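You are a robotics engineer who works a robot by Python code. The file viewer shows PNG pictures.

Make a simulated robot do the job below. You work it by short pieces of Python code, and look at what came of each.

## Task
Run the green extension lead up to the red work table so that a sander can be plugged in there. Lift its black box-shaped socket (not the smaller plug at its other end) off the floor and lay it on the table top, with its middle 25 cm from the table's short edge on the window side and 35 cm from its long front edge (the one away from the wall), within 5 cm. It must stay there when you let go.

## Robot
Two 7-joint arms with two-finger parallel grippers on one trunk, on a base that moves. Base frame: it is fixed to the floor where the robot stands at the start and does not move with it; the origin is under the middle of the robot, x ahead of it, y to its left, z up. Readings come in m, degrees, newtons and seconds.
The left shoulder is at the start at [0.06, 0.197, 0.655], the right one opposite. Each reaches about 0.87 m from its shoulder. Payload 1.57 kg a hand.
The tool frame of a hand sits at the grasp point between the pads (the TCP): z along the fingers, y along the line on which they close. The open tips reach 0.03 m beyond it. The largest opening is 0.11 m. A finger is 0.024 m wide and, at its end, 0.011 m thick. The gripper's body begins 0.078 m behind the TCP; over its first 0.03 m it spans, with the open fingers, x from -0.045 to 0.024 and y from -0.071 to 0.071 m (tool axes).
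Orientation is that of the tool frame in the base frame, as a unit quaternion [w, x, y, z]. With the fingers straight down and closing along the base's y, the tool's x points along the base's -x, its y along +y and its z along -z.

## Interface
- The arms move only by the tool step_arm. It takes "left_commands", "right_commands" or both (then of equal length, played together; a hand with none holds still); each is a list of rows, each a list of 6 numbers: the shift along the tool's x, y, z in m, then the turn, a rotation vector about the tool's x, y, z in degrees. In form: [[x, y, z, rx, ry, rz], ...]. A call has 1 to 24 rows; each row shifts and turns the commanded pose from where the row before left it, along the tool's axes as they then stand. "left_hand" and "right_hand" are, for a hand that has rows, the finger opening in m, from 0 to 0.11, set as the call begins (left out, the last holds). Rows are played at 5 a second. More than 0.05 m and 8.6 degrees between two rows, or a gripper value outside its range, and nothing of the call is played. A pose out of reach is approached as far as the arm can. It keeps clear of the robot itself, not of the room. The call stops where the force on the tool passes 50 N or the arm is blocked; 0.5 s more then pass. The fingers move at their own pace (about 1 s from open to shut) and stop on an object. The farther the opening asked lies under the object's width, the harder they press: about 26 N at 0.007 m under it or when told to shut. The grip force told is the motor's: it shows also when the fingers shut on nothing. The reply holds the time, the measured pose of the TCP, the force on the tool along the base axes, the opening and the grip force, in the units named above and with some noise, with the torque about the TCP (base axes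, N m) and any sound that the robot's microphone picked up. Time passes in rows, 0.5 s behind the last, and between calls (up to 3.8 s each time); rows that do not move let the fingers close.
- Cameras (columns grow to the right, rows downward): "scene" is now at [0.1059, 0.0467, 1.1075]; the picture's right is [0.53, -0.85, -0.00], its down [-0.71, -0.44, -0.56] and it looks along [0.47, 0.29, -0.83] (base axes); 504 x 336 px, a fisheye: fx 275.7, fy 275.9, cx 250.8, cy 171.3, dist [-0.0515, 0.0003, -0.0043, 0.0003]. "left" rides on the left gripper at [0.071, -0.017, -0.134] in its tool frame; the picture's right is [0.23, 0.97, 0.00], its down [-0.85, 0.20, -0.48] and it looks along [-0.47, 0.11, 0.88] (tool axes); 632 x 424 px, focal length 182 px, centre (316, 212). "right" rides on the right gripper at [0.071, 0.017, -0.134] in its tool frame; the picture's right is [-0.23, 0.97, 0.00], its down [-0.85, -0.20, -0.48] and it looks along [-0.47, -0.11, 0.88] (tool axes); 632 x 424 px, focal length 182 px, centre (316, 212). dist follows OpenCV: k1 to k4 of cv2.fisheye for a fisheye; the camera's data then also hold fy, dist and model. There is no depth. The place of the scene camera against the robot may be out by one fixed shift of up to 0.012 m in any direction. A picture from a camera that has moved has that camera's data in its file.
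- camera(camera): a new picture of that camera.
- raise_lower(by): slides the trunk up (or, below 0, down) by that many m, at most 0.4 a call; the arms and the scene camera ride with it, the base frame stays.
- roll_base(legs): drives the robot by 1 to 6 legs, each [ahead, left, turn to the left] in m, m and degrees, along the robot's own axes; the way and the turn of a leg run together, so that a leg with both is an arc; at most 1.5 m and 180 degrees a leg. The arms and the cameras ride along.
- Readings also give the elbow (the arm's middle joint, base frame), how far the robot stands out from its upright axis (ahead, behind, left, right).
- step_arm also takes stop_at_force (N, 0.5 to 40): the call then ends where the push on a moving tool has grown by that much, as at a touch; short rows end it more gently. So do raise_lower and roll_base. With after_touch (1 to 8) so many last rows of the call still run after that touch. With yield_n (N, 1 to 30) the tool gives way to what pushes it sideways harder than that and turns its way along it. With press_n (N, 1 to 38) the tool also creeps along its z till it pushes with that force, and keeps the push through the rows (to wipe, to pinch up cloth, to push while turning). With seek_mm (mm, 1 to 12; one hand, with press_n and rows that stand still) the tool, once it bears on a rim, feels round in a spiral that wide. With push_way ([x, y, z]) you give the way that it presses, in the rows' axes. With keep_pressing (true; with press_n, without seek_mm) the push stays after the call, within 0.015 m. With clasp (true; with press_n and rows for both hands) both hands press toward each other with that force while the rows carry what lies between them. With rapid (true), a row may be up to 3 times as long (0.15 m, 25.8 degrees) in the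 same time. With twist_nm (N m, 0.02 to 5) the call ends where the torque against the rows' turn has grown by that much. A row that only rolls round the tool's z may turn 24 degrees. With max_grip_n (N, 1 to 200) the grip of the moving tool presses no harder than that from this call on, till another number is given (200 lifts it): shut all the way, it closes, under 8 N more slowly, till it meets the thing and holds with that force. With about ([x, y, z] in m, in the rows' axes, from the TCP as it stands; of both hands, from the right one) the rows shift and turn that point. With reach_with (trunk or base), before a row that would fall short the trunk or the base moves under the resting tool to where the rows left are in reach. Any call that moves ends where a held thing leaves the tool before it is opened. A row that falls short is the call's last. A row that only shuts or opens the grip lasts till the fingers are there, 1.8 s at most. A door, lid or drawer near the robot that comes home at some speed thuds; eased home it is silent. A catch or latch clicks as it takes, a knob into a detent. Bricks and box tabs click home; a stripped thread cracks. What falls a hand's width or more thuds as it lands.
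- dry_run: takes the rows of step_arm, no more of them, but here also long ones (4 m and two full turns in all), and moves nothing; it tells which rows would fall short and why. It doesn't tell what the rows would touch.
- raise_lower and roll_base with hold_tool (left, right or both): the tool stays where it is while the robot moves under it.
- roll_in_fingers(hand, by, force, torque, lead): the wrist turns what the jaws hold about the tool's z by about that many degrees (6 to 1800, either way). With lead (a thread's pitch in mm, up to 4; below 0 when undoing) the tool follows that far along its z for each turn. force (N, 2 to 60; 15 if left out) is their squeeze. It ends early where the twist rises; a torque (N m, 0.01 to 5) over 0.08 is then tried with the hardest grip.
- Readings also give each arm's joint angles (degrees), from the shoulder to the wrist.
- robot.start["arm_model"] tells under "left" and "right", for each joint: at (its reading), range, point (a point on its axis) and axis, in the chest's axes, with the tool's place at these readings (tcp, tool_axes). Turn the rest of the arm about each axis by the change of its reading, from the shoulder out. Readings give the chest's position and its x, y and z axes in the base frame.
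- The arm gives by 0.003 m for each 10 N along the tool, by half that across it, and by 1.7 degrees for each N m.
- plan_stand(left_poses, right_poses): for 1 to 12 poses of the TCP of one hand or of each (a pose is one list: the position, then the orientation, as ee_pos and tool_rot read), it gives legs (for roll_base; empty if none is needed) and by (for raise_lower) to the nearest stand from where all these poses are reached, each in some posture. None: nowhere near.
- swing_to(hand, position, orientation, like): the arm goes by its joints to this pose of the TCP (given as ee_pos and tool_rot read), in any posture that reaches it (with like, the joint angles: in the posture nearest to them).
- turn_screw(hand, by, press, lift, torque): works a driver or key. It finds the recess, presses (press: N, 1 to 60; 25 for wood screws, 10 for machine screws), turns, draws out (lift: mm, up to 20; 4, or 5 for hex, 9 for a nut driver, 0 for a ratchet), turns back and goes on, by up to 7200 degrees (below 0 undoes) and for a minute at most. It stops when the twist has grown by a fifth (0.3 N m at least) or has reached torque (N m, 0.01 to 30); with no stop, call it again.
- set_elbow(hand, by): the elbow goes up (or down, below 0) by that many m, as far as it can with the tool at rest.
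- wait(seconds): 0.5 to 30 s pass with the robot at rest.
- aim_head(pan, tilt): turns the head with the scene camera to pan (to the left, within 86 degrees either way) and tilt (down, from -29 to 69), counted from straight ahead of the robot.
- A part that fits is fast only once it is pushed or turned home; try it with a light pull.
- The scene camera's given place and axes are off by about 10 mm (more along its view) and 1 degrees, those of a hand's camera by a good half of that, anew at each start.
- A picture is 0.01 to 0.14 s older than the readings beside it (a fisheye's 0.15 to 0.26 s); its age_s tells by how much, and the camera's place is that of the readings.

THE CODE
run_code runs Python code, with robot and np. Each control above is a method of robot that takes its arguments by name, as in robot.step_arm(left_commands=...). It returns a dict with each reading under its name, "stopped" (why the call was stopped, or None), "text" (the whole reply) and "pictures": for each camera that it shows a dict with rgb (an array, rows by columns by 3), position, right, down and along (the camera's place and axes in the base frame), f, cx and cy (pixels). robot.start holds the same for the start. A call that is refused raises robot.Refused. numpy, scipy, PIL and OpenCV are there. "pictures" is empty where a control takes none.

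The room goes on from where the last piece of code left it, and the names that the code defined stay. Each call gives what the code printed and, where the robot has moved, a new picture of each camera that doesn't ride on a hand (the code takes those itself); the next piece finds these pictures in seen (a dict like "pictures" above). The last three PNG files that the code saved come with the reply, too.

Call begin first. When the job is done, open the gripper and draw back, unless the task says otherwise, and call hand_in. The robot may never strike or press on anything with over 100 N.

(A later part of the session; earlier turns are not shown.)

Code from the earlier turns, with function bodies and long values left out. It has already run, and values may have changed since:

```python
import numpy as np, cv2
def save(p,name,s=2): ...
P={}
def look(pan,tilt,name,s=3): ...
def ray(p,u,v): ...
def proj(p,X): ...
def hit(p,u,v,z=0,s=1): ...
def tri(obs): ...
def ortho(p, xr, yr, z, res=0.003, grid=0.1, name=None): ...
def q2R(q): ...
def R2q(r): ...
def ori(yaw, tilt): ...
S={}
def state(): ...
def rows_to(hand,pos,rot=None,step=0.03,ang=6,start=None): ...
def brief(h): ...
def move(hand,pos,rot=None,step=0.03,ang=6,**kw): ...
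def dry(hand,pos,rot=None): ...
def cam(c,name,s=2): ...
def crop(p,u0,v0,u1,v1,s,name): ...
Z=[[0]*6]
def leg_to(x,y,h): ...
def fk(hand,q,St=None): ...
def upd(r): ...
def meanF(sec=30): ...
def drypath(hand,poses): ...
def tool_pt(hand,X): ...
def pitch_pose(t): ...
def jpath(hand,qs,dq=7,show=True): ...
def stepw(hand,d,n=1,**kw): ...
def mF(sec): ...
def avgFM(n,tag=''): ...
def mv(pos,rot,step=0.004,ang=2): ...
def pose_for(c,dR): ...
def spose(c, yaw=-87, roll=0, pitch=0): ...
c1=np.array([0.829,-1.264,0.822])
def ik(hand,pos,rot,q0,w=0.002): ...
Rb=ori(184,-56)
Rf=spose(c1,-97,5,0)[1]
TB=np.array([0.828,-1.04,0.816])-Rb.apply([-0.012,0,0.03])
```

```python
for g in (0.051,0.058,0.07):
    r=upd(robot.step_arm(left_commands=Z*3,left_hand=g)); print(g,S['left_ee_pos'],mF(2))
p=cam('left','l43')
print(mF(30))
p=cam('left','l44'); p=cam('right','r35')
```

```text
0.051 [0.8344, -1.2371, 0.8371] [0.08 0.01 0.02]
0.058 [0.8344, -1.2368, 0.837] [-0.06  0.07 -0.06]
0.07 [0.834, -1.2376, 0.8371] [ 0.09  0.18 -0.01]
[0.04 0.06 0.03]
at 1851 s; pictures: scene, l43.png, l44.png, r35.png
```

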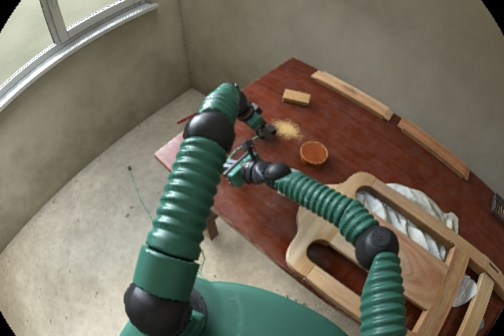

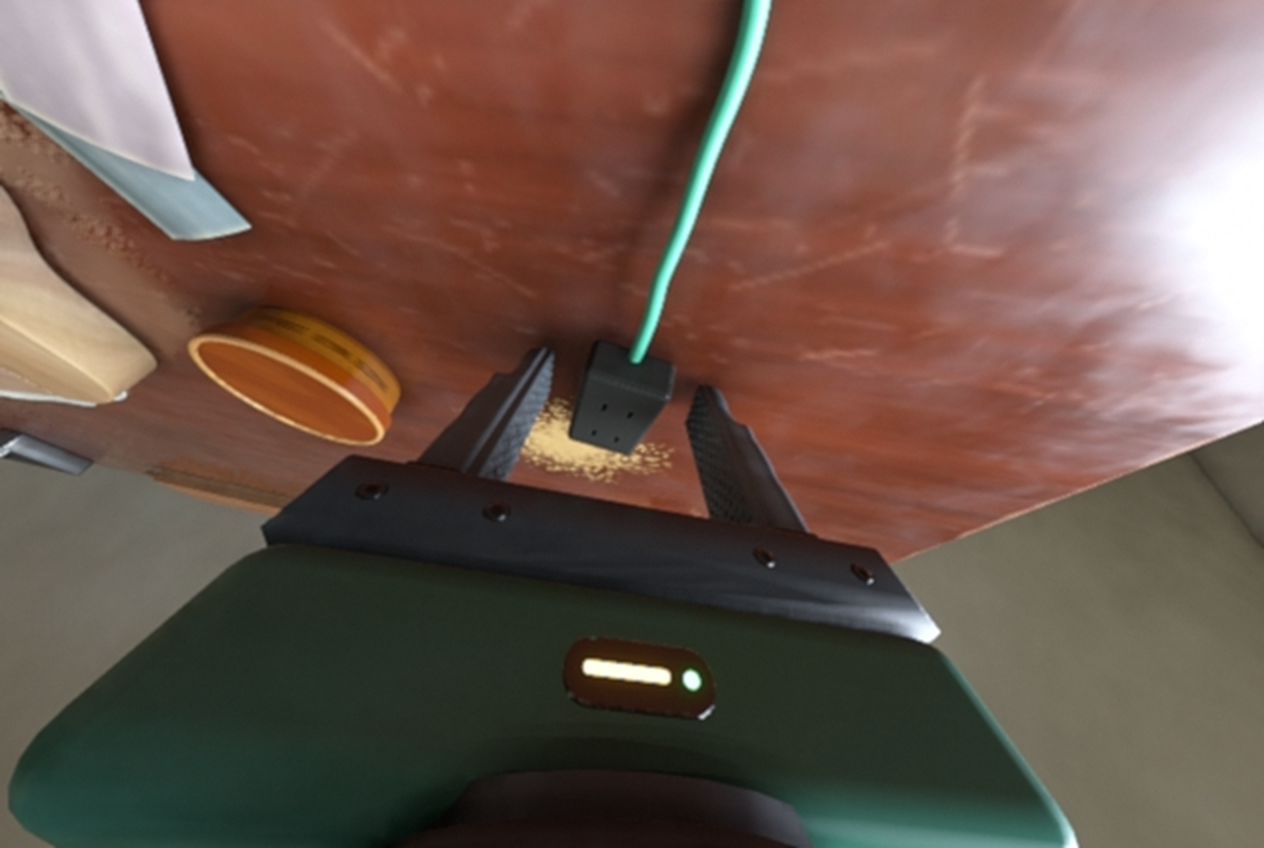

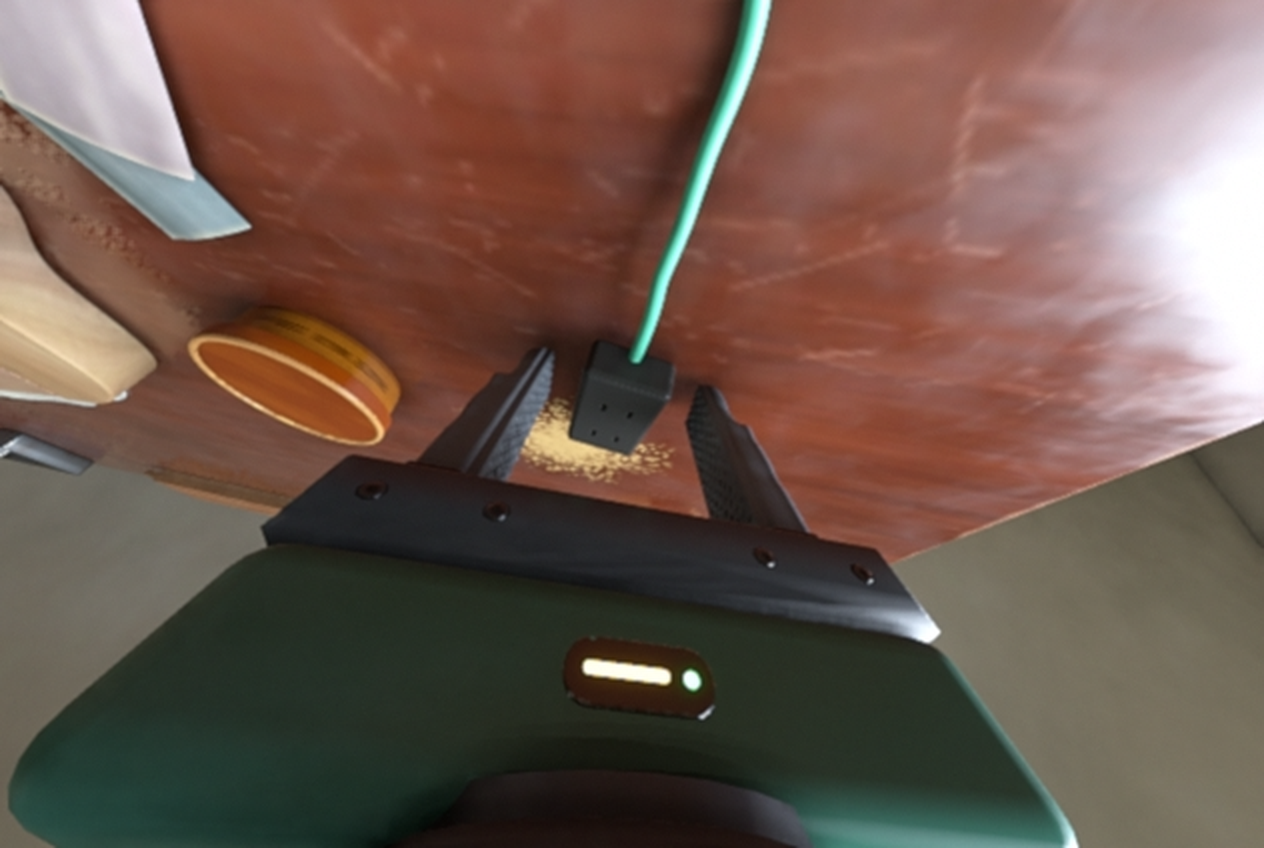

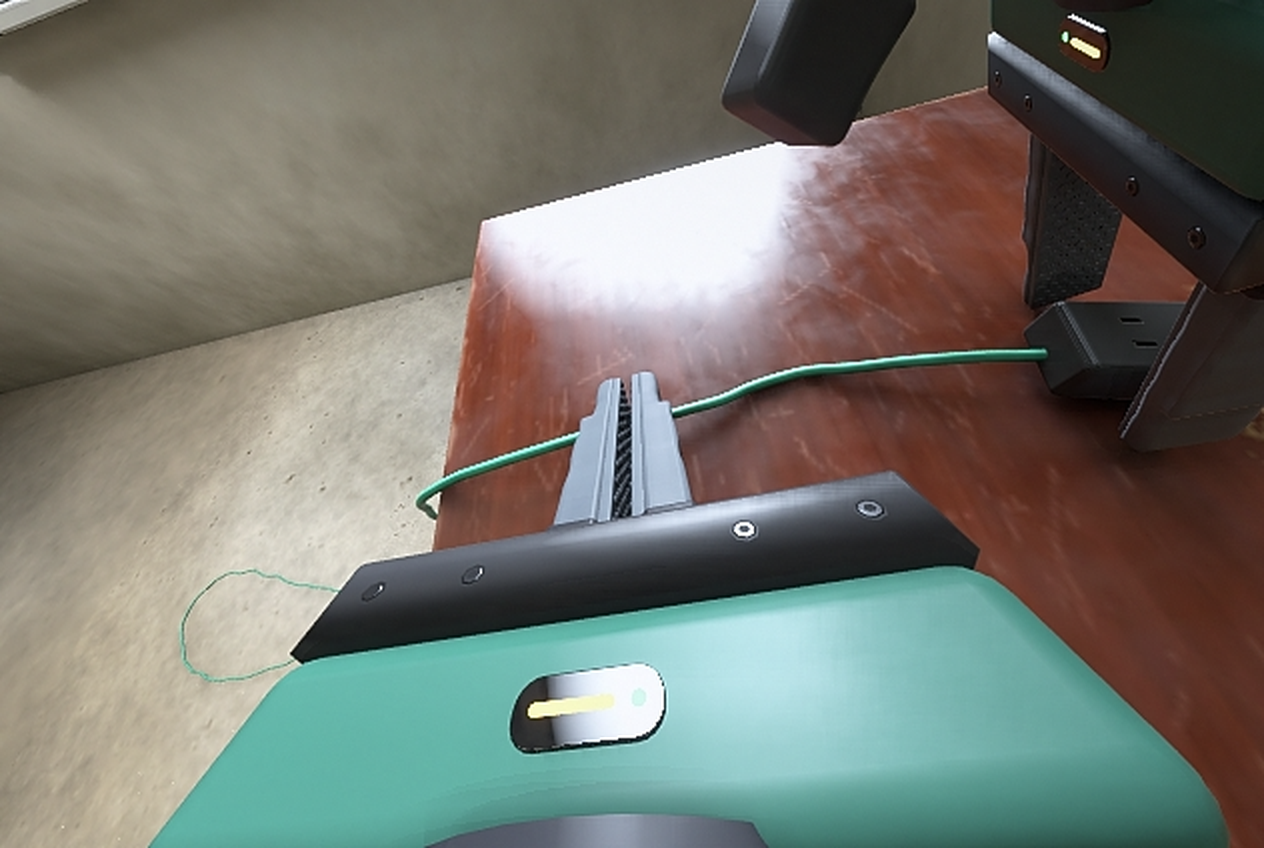

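```python
print('right mean',S['right_mean force'])
pl=np.array(S['left_ee_pos'])
if drypath('left',[(pl+[0,0,0.05],Rf),(pl+[0.03,0,0.13],Rf)]):
    mv(pl+[0,0,0.05],Rf,step=0.005); mv(pl+[0.03,0,0.13],Rf,step=0.01); brief('left')
p=cam('left','l45')
stepw('right',[0,0,0.006],3); upd(robot.wait(seconds=10)); print(S['right_mean force'],S['right_ee_pos'])
p=cam('left','l46'); p=cam('right','r36')
```

```text
right mean [0.04, -0.01, -0.02]
2 every row is in reach
left pos [0.865, -1.2386, 0.9671] rot [0.127, 0.721, 0.648, -0.211] F [-0.5, 0.4, -0.3] gap 0.0701 grip 0.0 
  q [16.3, 65.7, -20.1, 40.7, 46.8, 64.1, -61.1] elbow [0.6836, -0.8992, 1.2287] stopped None
[0.01, 0.11, 0.03] [0.8087, -1.0422, 0.8494]
at 1868 s; pictures: scene, l45.png, l46.png, r36.png
```

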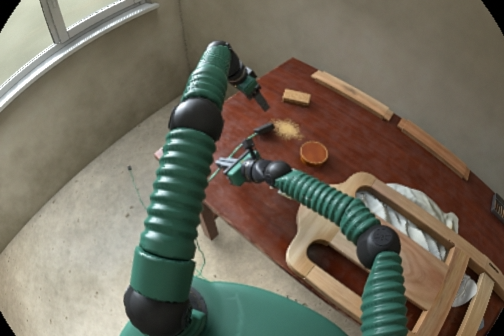

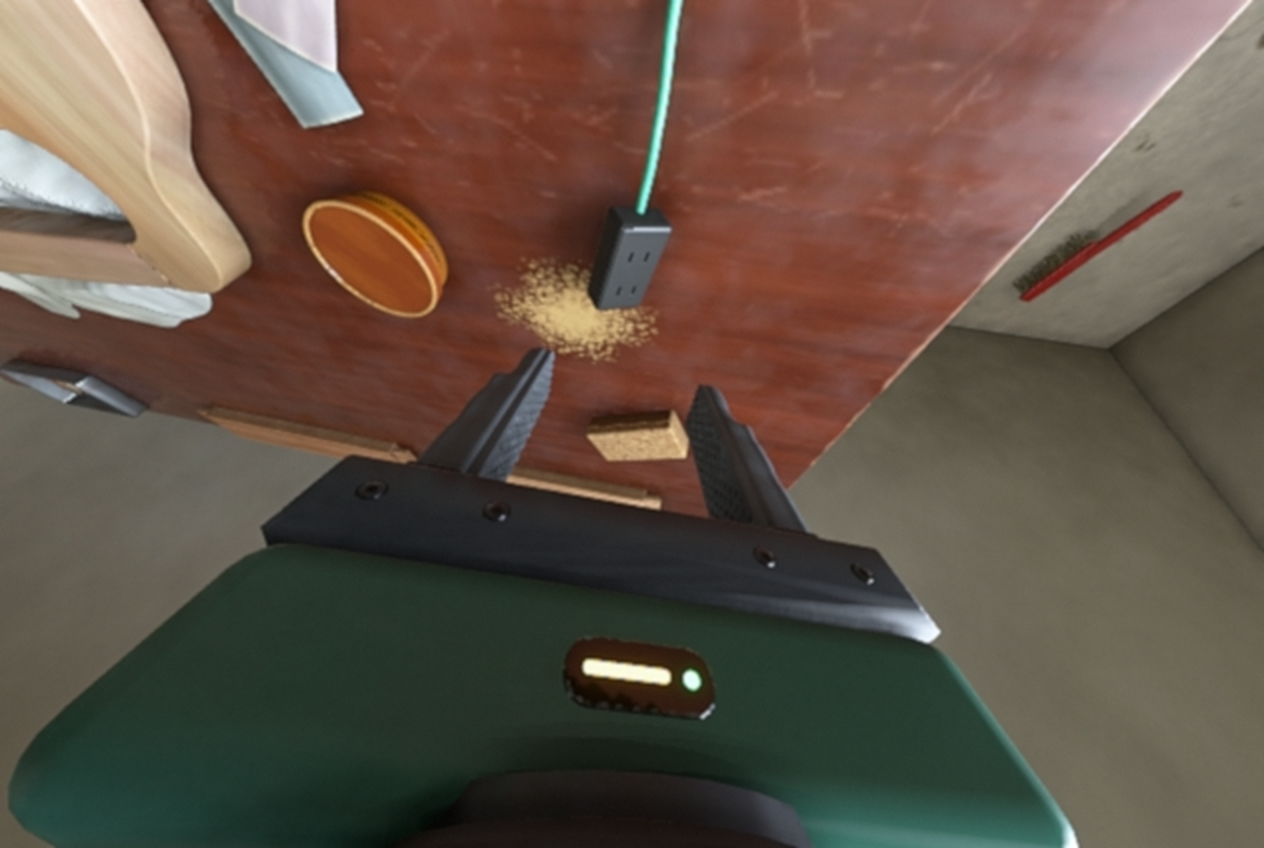

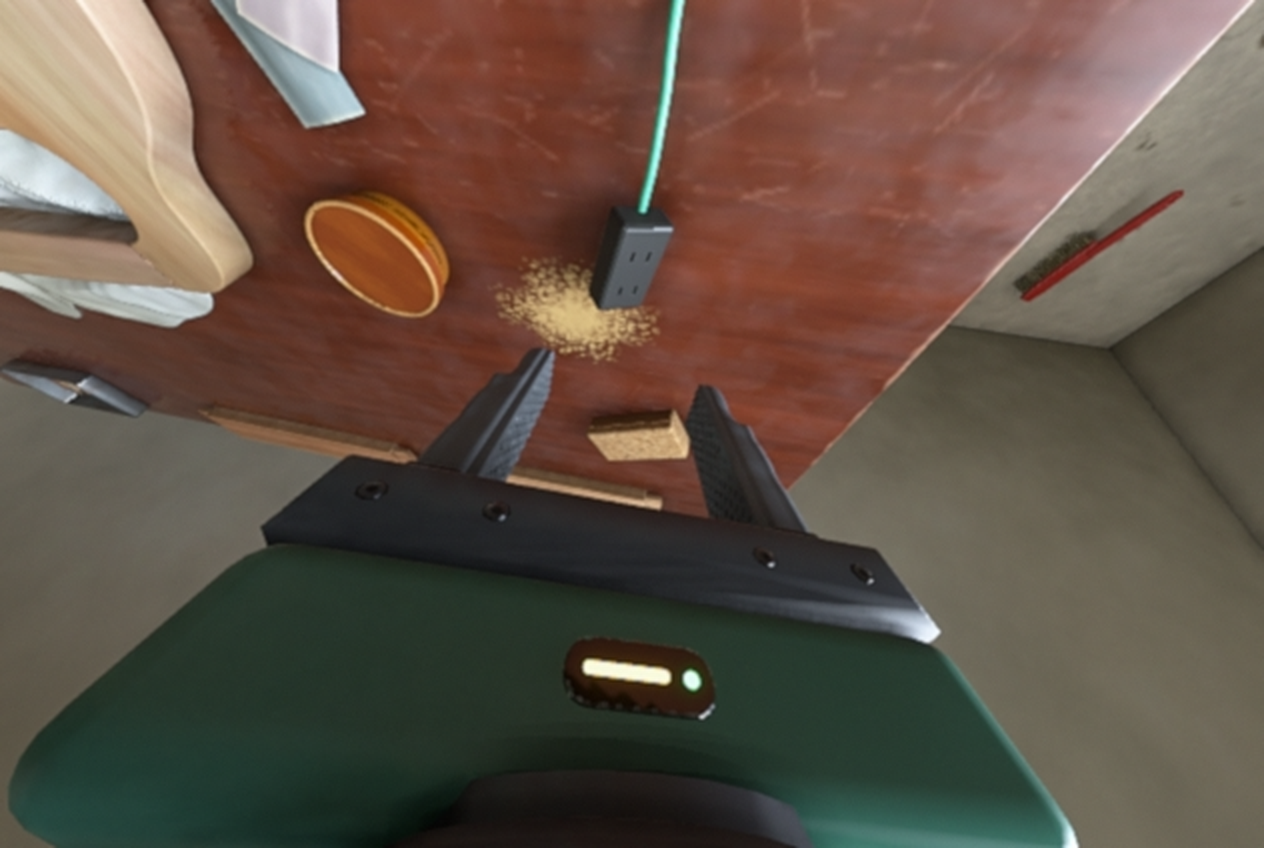

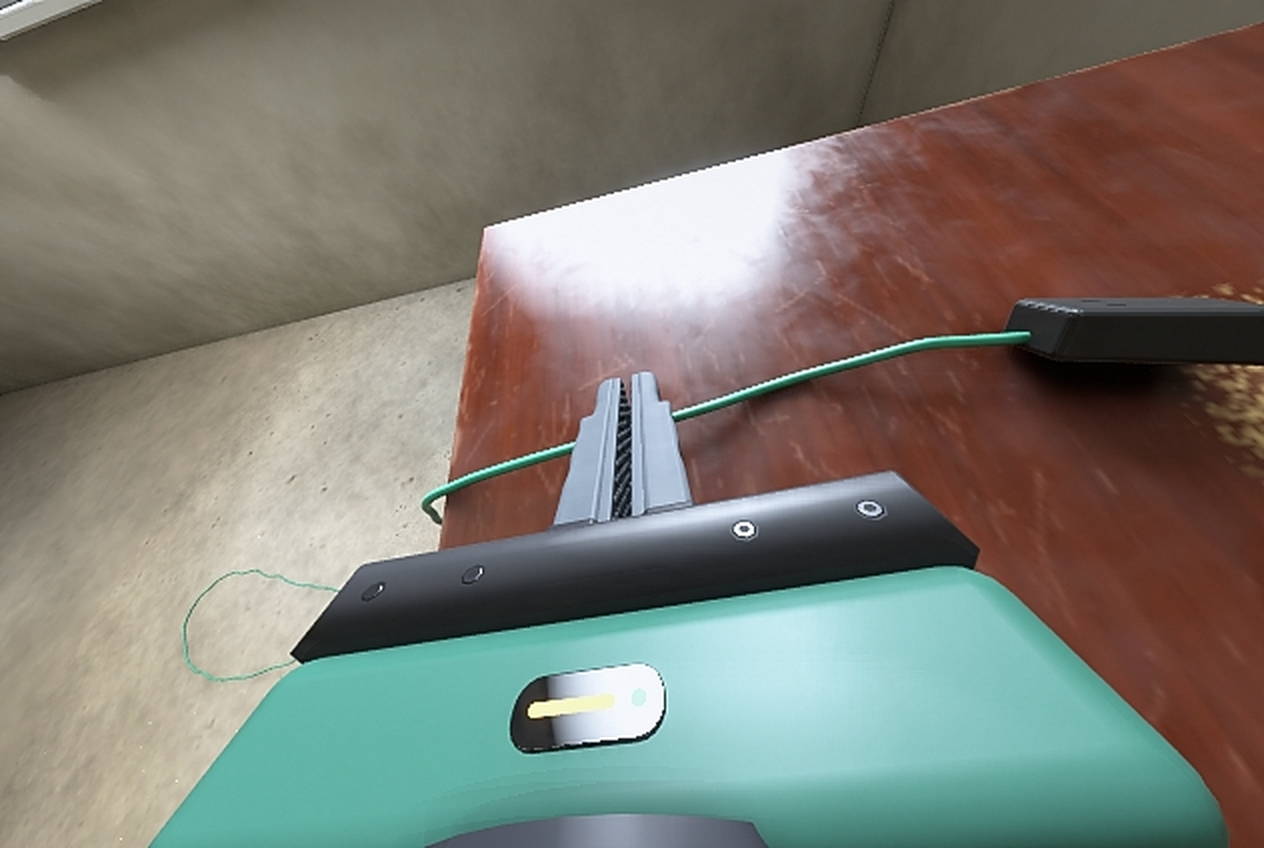

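```python
import inspect
print(state())
cam('left','l47',2); cam('right','r37',2); cam('scene','s_new',2)
```

```text
{'stopped': None, 'text': 't: 1868.0\nleft_ee_pos: [0.8648, -1.2387, 0.9673]\nleft_tool_rot: [0.127, 0.721, 0.648, -0.211]\nleft_force: [0.0, -0.2, -0.4]\nleft_mean force: [0.19, -0.06, 0.19]\nleft_moment: [0.0, -0.01, -0.04]\nleft_finger_gap: 0.0701\nleft_grip_force: 0.0\nleft_joint angles: [16.3, 65.7, -20.1, 40.7, 46.8, 64.1, -61.1]\nleft_elbow: [0.6836, -0.8992, 1.2287]\nright_ee_pos: [0.8087, -1.0422, 0.8494]\nright_tool_rot: [-0.019, 0.882, 0.032, 0.471]\nright_force: [0.8, 0.4, 0.6]\nright_mean force: [-0.05, -0.37, 0.04]\nright_moment: [0.02, -0.02, 0.01]\nright_finger_gap: 0.0037\nright_grip_force: 0.2\nright_joint angles: [-12.4, 97.1, 73.5, 60.5, 107.0, -16.5, -17.3]\nright_elbow: [0.3127, -1.0156, 1.0799]\ntrunk travel left (down, up): [-0.625, 0.365]\nrobot x, y, heading: [0.3124, -0.6498, -74.5]\nstands out: [0.756, 0.32, 0.496, 0.299]\nchest position: [0.3134, -0.651, 1.1285]\nchest axes: [[0.2675, -0.9636, -0.0032], [0.9636, 0.2675, -0.0021], [0.0029, -0.0025, 1.0]]\nhead pan, tilt: [30.0, 55.0]', 't': 1868.0, 'left_ee_pos': [0.8648, -1.2387, 0.9673], 'left_tool_rot': [0.127, 0.721, 0.648, -0.211], 'left_force': [0.0, -0.2, -0.4], 'left_mean force': [0.19, -0.06, 0.19], 'left_moment': [0.0, -0.01, -0.04], 'left_finger_gap': 0.0701, 'left_grip_force': 0.0, 'left_joint angles': [16.3, 65.7, -20.1, 40.7, 46.8, 64.1, -61.1], 'left_elbow': [0.6836, -0.8992, 1.2287], 'right_ee_pos': [0.8087, -1.0422, 0.8494], 'right_tool_rot': [-0.019, 0.882, 0.032, 0.471], 'right_force': [0.8, 0.4, 0.6], 'right_mean force': [-0.05, -0.37, 0.04], 'right_moment': [0.02, -0.02, 0.01], 'right_finger_gap': 0.0037, 'right_grip_force': 0.2, 'right_joint angles': [-12.4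, 97.1, 73.5, 60.5, 107.0, -16.5, -17.3], 'right_elbow': [0.3127, -1.0156, 1.0799], 'trunk travel left (down, up)': [-0.625, 0.365], 'robot x, y, heading': [0.3124, -0.6498, -74.5], 'stands out': [0.756, 0.32, 0.496, 0.299], 'chest position': [0.3134, -0.651, 1.1285], 'chest axes': [[0.2675, -0.9636, -0.0032], [0.9636, 0.2675, -0.0021], [0.0029, -0.0025, 1.0]], 'head pan, tilt': [30.0, 55.0], 'pictures': {}}
at 1868 s; pictures: scene, l47.png, r37.png, s_new.png
```

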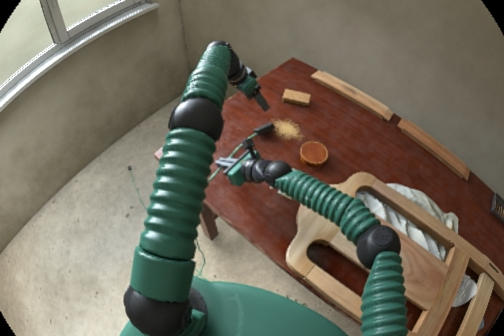

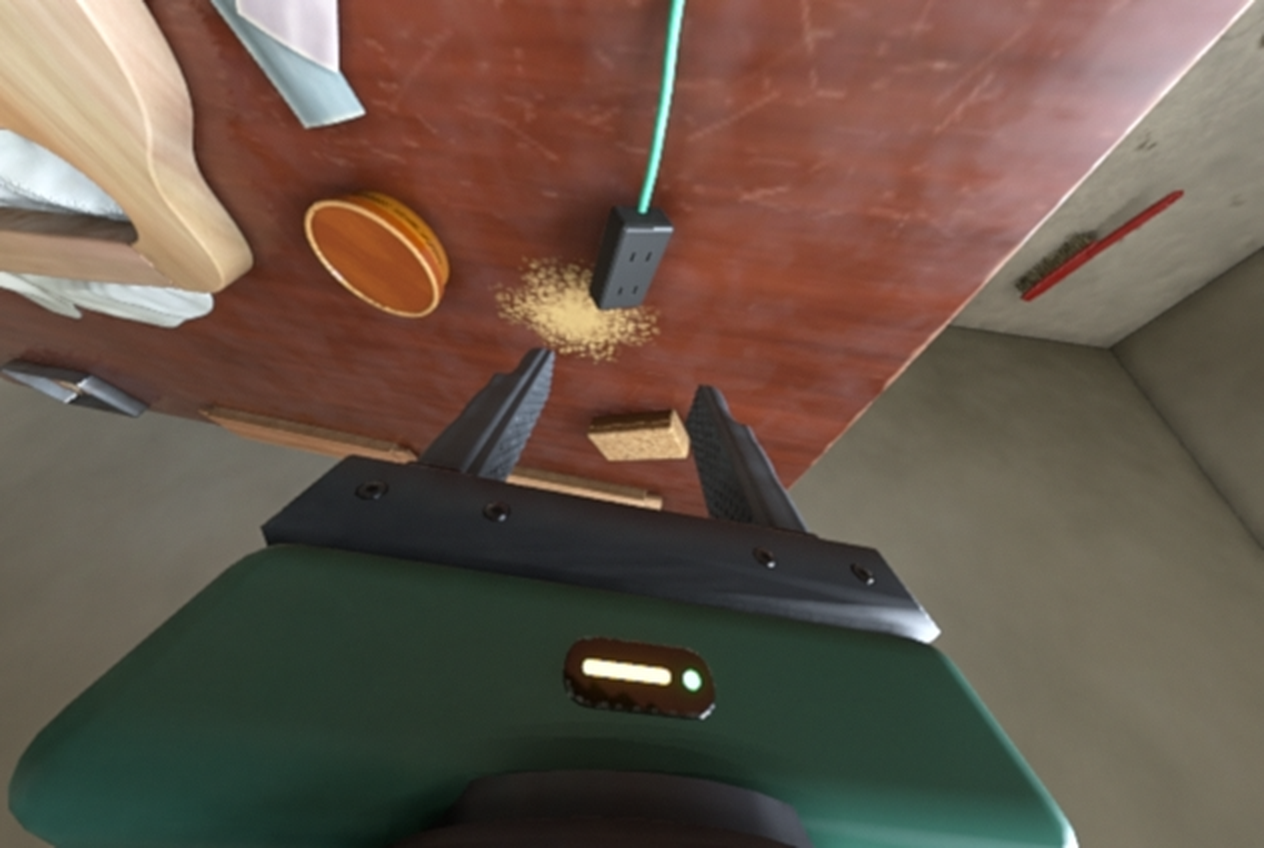

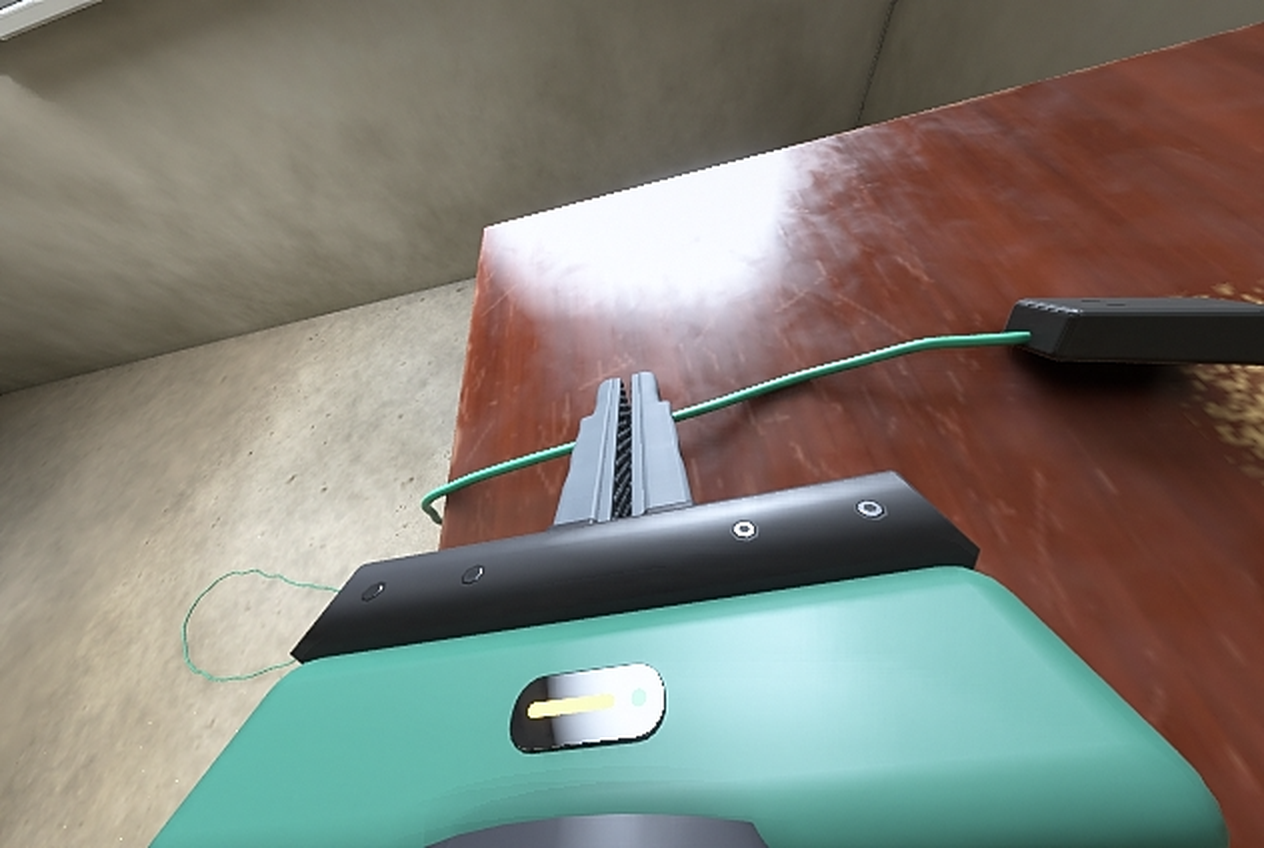

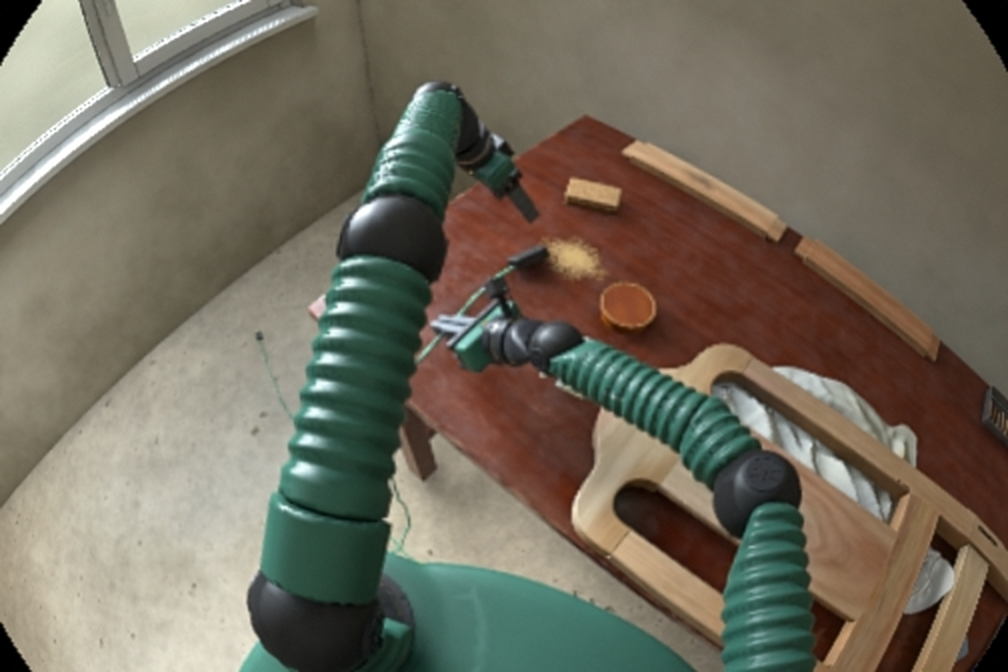

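```python
print(list(P.keys())[-12:])
crop(P['l47'],280,85,355,170,12,'cl.png')
crop(P['r37'],480,125,632,215,8,'cr.png')
for k in ('l47','r37'):
    p=P[k]; print(k,p['position'],p['right'],p['down'],p['along'])
```

```text
['l41', 'l42', 'r34', 'l43', 'l44', 'r35', 'l45', 'l46', 'r36', 'l47', 'r37', 's_new']
l47 [ 0.8718 -1.1126  1.0524] [ 0.9777  0.0766 -0.1952] [ 0.2042 -0.5582  0.8042] [-0.0473 -0.8262 -0.5614]
r37 [ 0.7405 -1.0619  0.9839] [-0.0563 -0.9798 -0.192 ] [-0.8857  0.1377 -0.4433] [ 0.4608  0.1451 -0.8756]
at 1868 s; pictures: cl.png, cr.png
```

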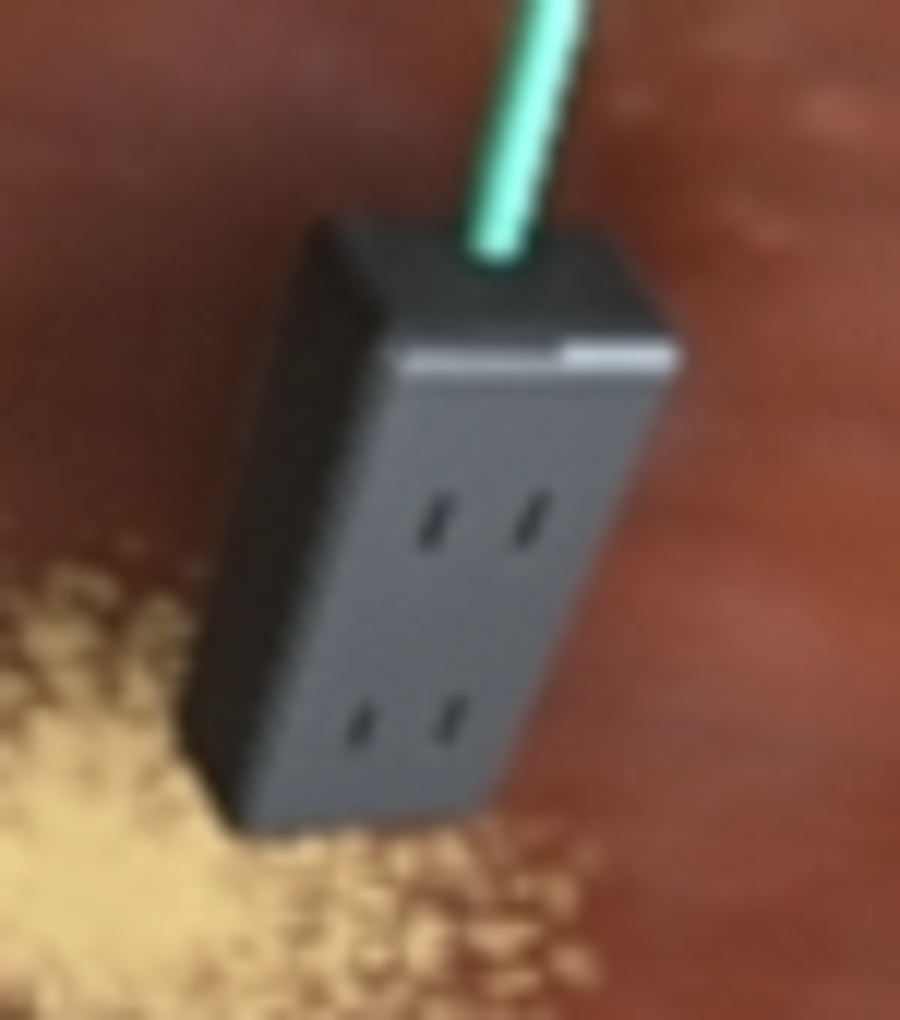

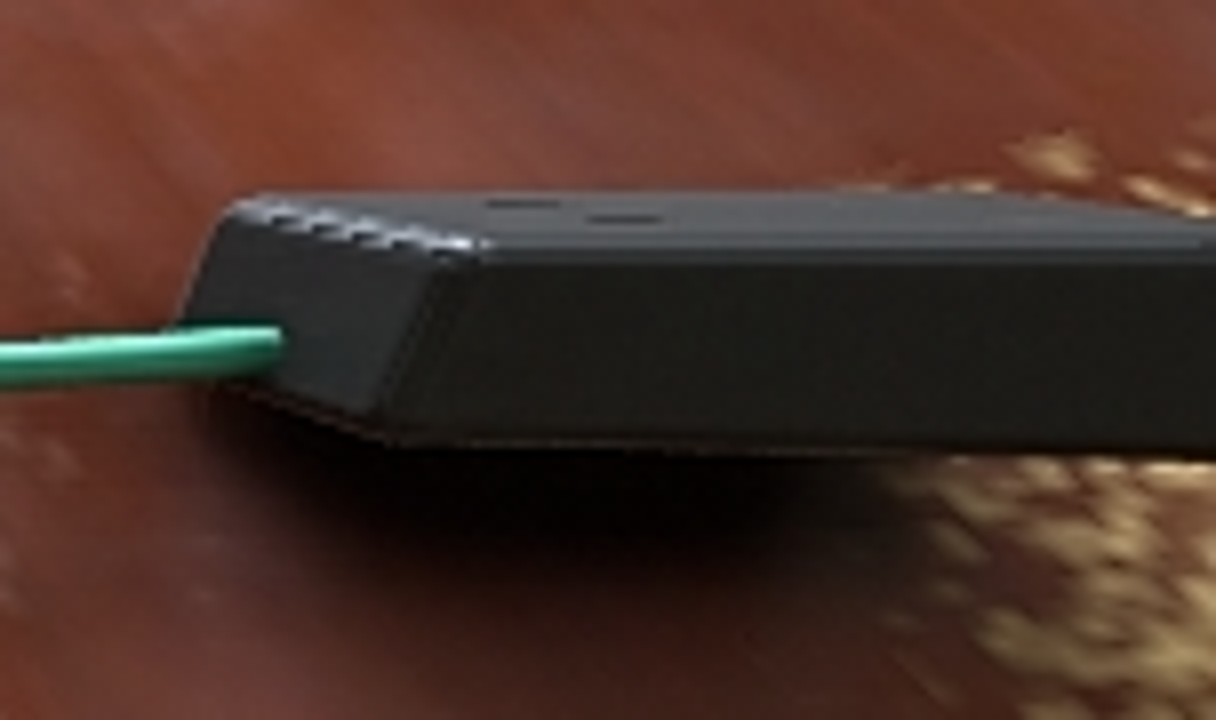

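```python
pl,pr=P['l47'],P['r37']
def L(u,v): return (pl,280+u/12,85+v/12,1)
def Rr(u,v): return (pr,480+u/8,125+v/8,1)
pairs={'tn-':(L(390,355),Rr(465,250)),'tn+':(L(680,355),Rr(235,198)),'bn-':(L(320,215),Rr(380,440)),'bn+':(L(600,225),Rr(165,360)),'entry':(L(497,255),Rr(280,345)),'tf+':(L(490,815),Rr(990,192)),'s+':(L(533,520),Rr(522,203)),'s-':(L(437,520),Rr(625,218))}
pts={}
for k,(a,b) in pairs.items():
    r=tri([a,b]); print(k,r); pts[k]=r
```

```text
tn- (array([ 0.8359, -1.2224,  0.8434]), [0.0021, 0.0021])
tn+ (array([ 0.8624, -1.2281,  0.8228]), [0.0019, 0.0019])
bn- (array([ 0.8246, -1.2192,  0.8276]), [0.0011, 0.0011])
bn+ (array([ 0.8509, -1.2243,  0.8076]), [0.0016, 0.0016])
entry (array([ 0.8419, -1.2228,  0.8215]), [0.0012, 0.0012])
tf+ (array([ 0.8475, -1.2912,  0.8221]), [0.0001, 0.0001])
s+ (array([ 0.85  , -1.2448,  0.8301]), [0.0016, 0.0016])
s- (array([ 0.8406, -1.2423,  0.8378]), [0.0014, 0.0014])
at 1868 s; pictures: none, as the robot has not moved
```

```python
r=robot.wait(seconds=30); print(r['stopped'], [l for l in r['text'].split('\n') if 'sound' in l or 'force' in l])
cam('left','l48',2); cam('right','r38',2)
from PIL import Image
def sub(p,u0,v0,u1,v1,s):
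    return np.array(Image.fromarray(p['rgb'][v0:v1,u0:u1]).resize(((u1-u0)*s,(v1-v0)*s),Image.BICUBIC))
a=np.hstack([sub(P['l47'],280,85,355,170,8),sub(P['l48'],280,85,355,170,8)])
Image.fromarray(a).save('cmp.png')
```

```text
None ['left_force: [0.0, 0.7, -0.2]', 'left_mean force: [0.03, 0.02, -0.02]', 'left_grip_force: 0.1', 'right_force: [0.4, -0.3, -0.5]', 'right_mean force: [-0.02, 0.0, 0.04]', 'right_grip_force: 0.1']
at 1898 s; pictures: scene, l48.png, r38.png, cmp.png
```

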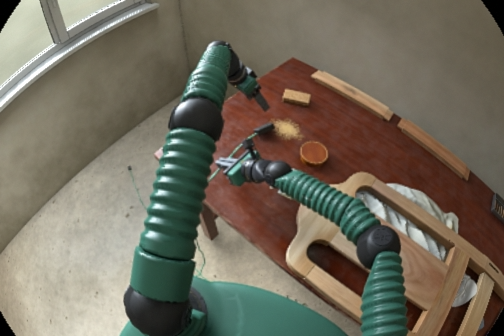

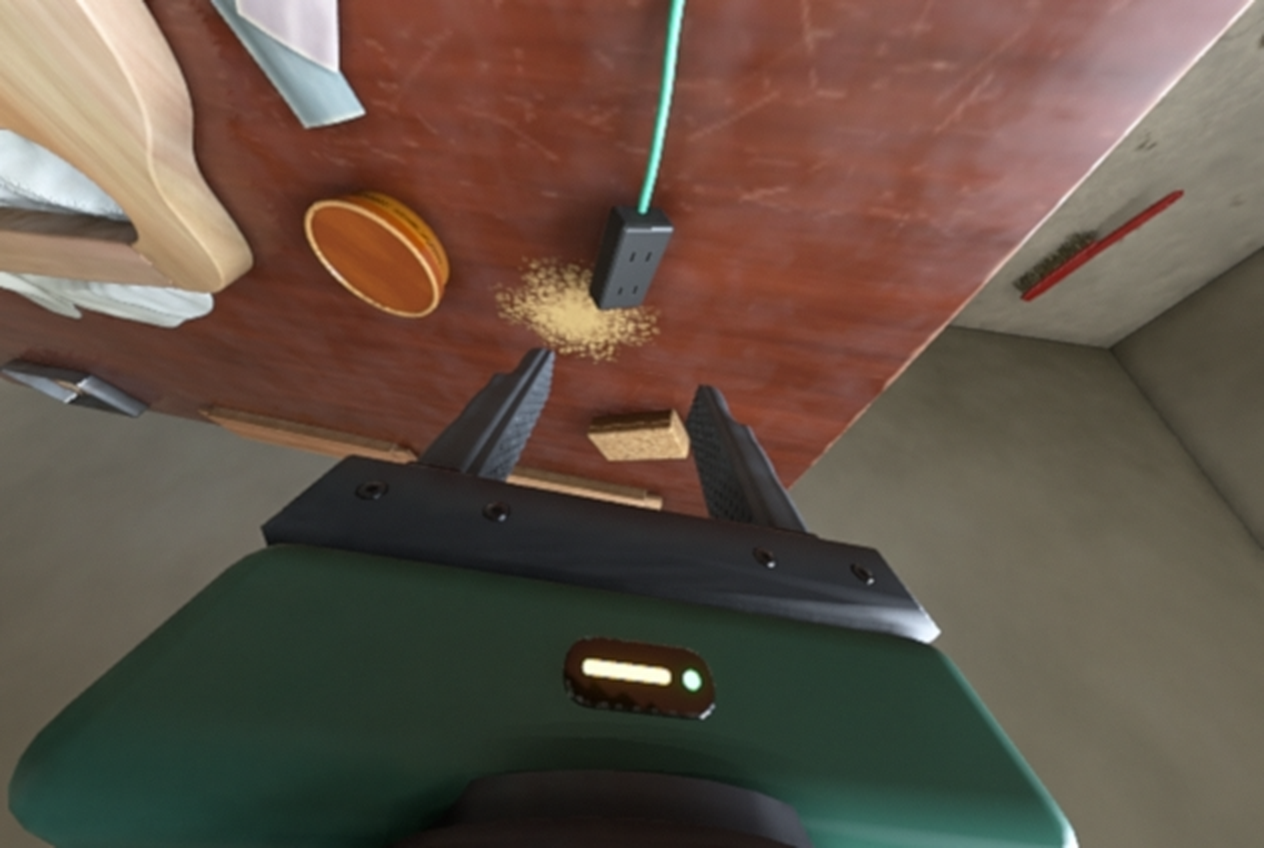

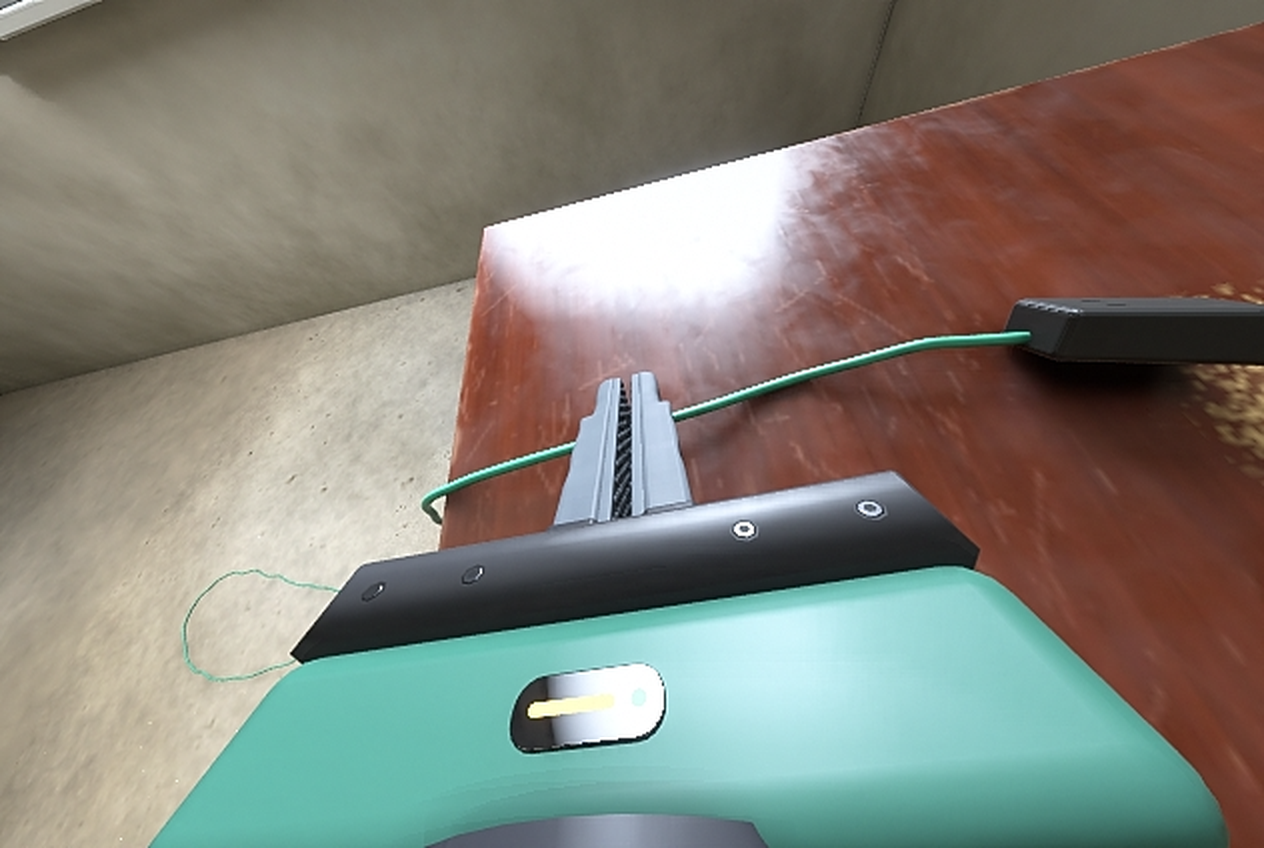

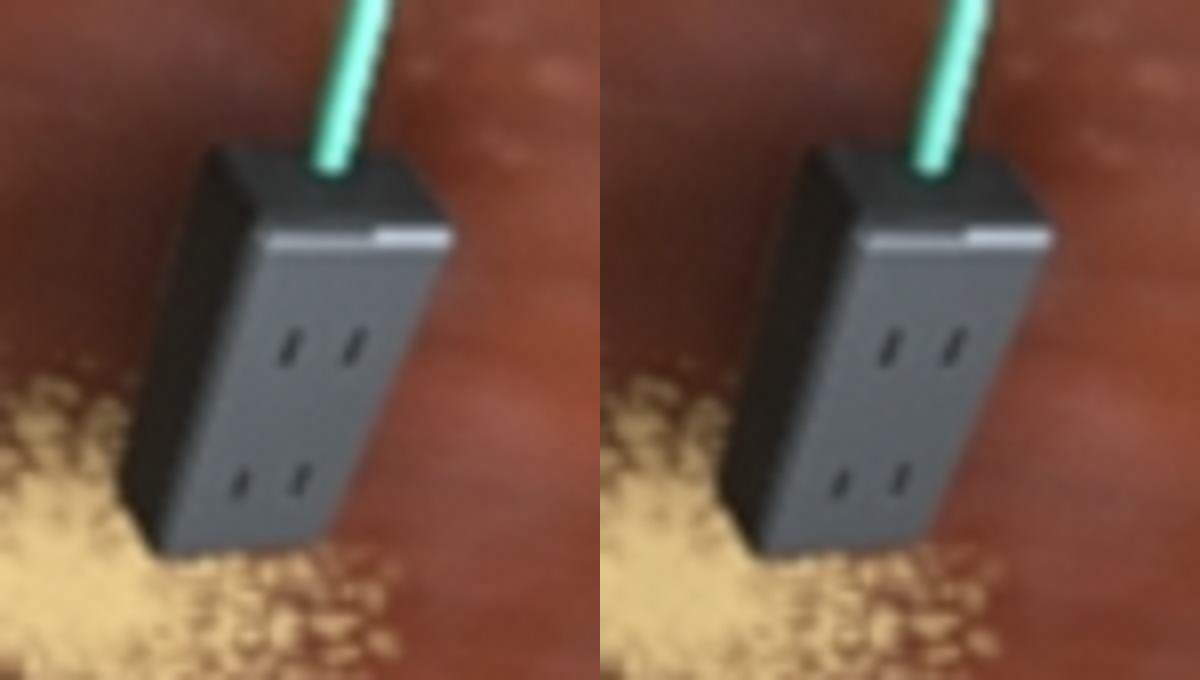

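```python
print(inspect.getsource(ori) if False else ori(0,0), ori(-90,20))
path=[(np.array([0.90,-1.20,1.02]),ori(-90,20)),(np.array([1.05,-0.95,1.02]),ori(-80,0)),(np.array([1.10,-0.68,0.98]),ori(-80,-20))]
print(drypath('left',path))
```

```text
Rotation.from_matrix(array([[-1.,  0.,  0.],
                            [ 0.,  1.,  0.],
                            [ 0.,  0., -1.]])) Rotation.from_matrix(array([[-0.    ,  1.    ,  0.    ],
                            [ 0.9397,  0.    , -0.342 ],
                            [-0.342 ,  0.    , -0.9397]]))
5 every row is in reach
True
at 1898 s; pictures: scene
```

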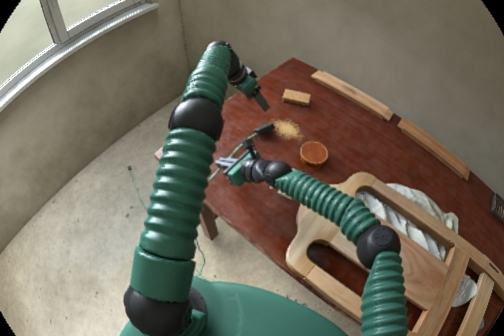

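```python
for i,(p_,R_) in enumerate(path):
    r=move('left',p_,R_,step=0.025,ang=5)
    brief('left'); brief('right')
    if i>0: cam('left','l%d'%(48+i),2)
cam('scene','s50',2)
```

```text
left pos [0.9007, -1.1988, 1.0194] rot [0.122, 0.697, 0.696, -0.122] F [-0.4, -0.2, 0.0] gap 0.0701 grip 0.0 
  q [15.3, 61.5, -27.3, 37.8, 39.3, 70.8, -50.6] elbow [0.6785, -0.893, 1.2517] stopped None
left pos [0.9007, -1.1988, 1.0194] rot [0.122, 0.697, 0.696, -0.122] F [-0.4, -0.2, 0.0] gap 0.0701 grip 0.0 
  q [15.3, 61.5, -27.3, 37.8, 39.3, 70.8, -50.6] elbow [0.6785, -0.893, 1.2517] stopped None
right pos [0.8087, -1.0422, 0.8492] rot [-0.019, 0.882, 0.031, 0.471] F [-0.7, -0.2, 0.2] gap 0.0037 grip 0.0 
  q [-12.4, 97.1, 73.5, 60.4, 107.1, -16.5, -17.4] elbow [0.3127, -1.0156, 1.0799] stopped None
left pos [1.0506, -0.9455, 1.0178] rot [0.0, 0.642, 0.767, -0.003] F [0.0, -0.8, 0.4] gap 0.0701 grip 0.0 
  q [37.9, 65.9, -35.1, 27.1, 32.0, 91.2, -58.5] elbow [0.7669, -0.8119, 1.2314] stopped None
left pos [1.0506, -0.9455, 1.0178] rot [0.0, 0.642, 0.767, -0.003] F [0.0, -0.8, 0.4] gap 0.0701 grip 0.0 
  q [37.9, 65.9, -35.1, 27.1, 32.0, 91.2, -58.5] elbow [0.7669, -0.8119, 1.2314] stopped None
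right pos [0.8087, -1.0423, 0.8492] rot [-0.019, 0.882, 0.031, 0.471] F [0.2, 0.0, -0.5] gap 0.0037 grip 0.0 
  q [-12.1, 96.8, 73.4, 60.9, 107.0, -16.5, -17.1] elbow [0.3107, -1.0147, 1.0817] stopped None
left pos [1.0963, -0.6821, 0.9794] rot [-0.135, 0.633, 0.755, 0.111] F [-0.7, 0.5, -0.3] gap 0.0701 grip 0.1 
  q [49.5, 66.8, -44.3, 41.8, 20.6, 84.4, -80.6] elbow [0.798, -0.7556, 1.2316] stopped None
left pos [1.0963, -0.6821, 0.9794] rot [-0.135, 0.633, 0.755, 0.111] F [-0.7, 0.5, -0.3] gap 0.0701 grip 0.1 
  q [49.5, 66.8, -44.3, 41.8, 20.6, 84.4, -80.6] elbow [0.798, -0.7556, 1.2316] stopped None
right pos [0.8088, -1.042, 0.8493] rot [-0.019, 0.882, 0.032, 0.471] F [0.6, -0.2, -0.4] gap 0.0037 grip 0.0 
  q [-12.1, 97.4, 73.7, 60.5, 107.1, -16.5, -17.8] elbow [0.3097, -1.0134, 1.0781] stopped None
at 1905 s; pictures: scene, l49.png, l50.png, s50.png
```

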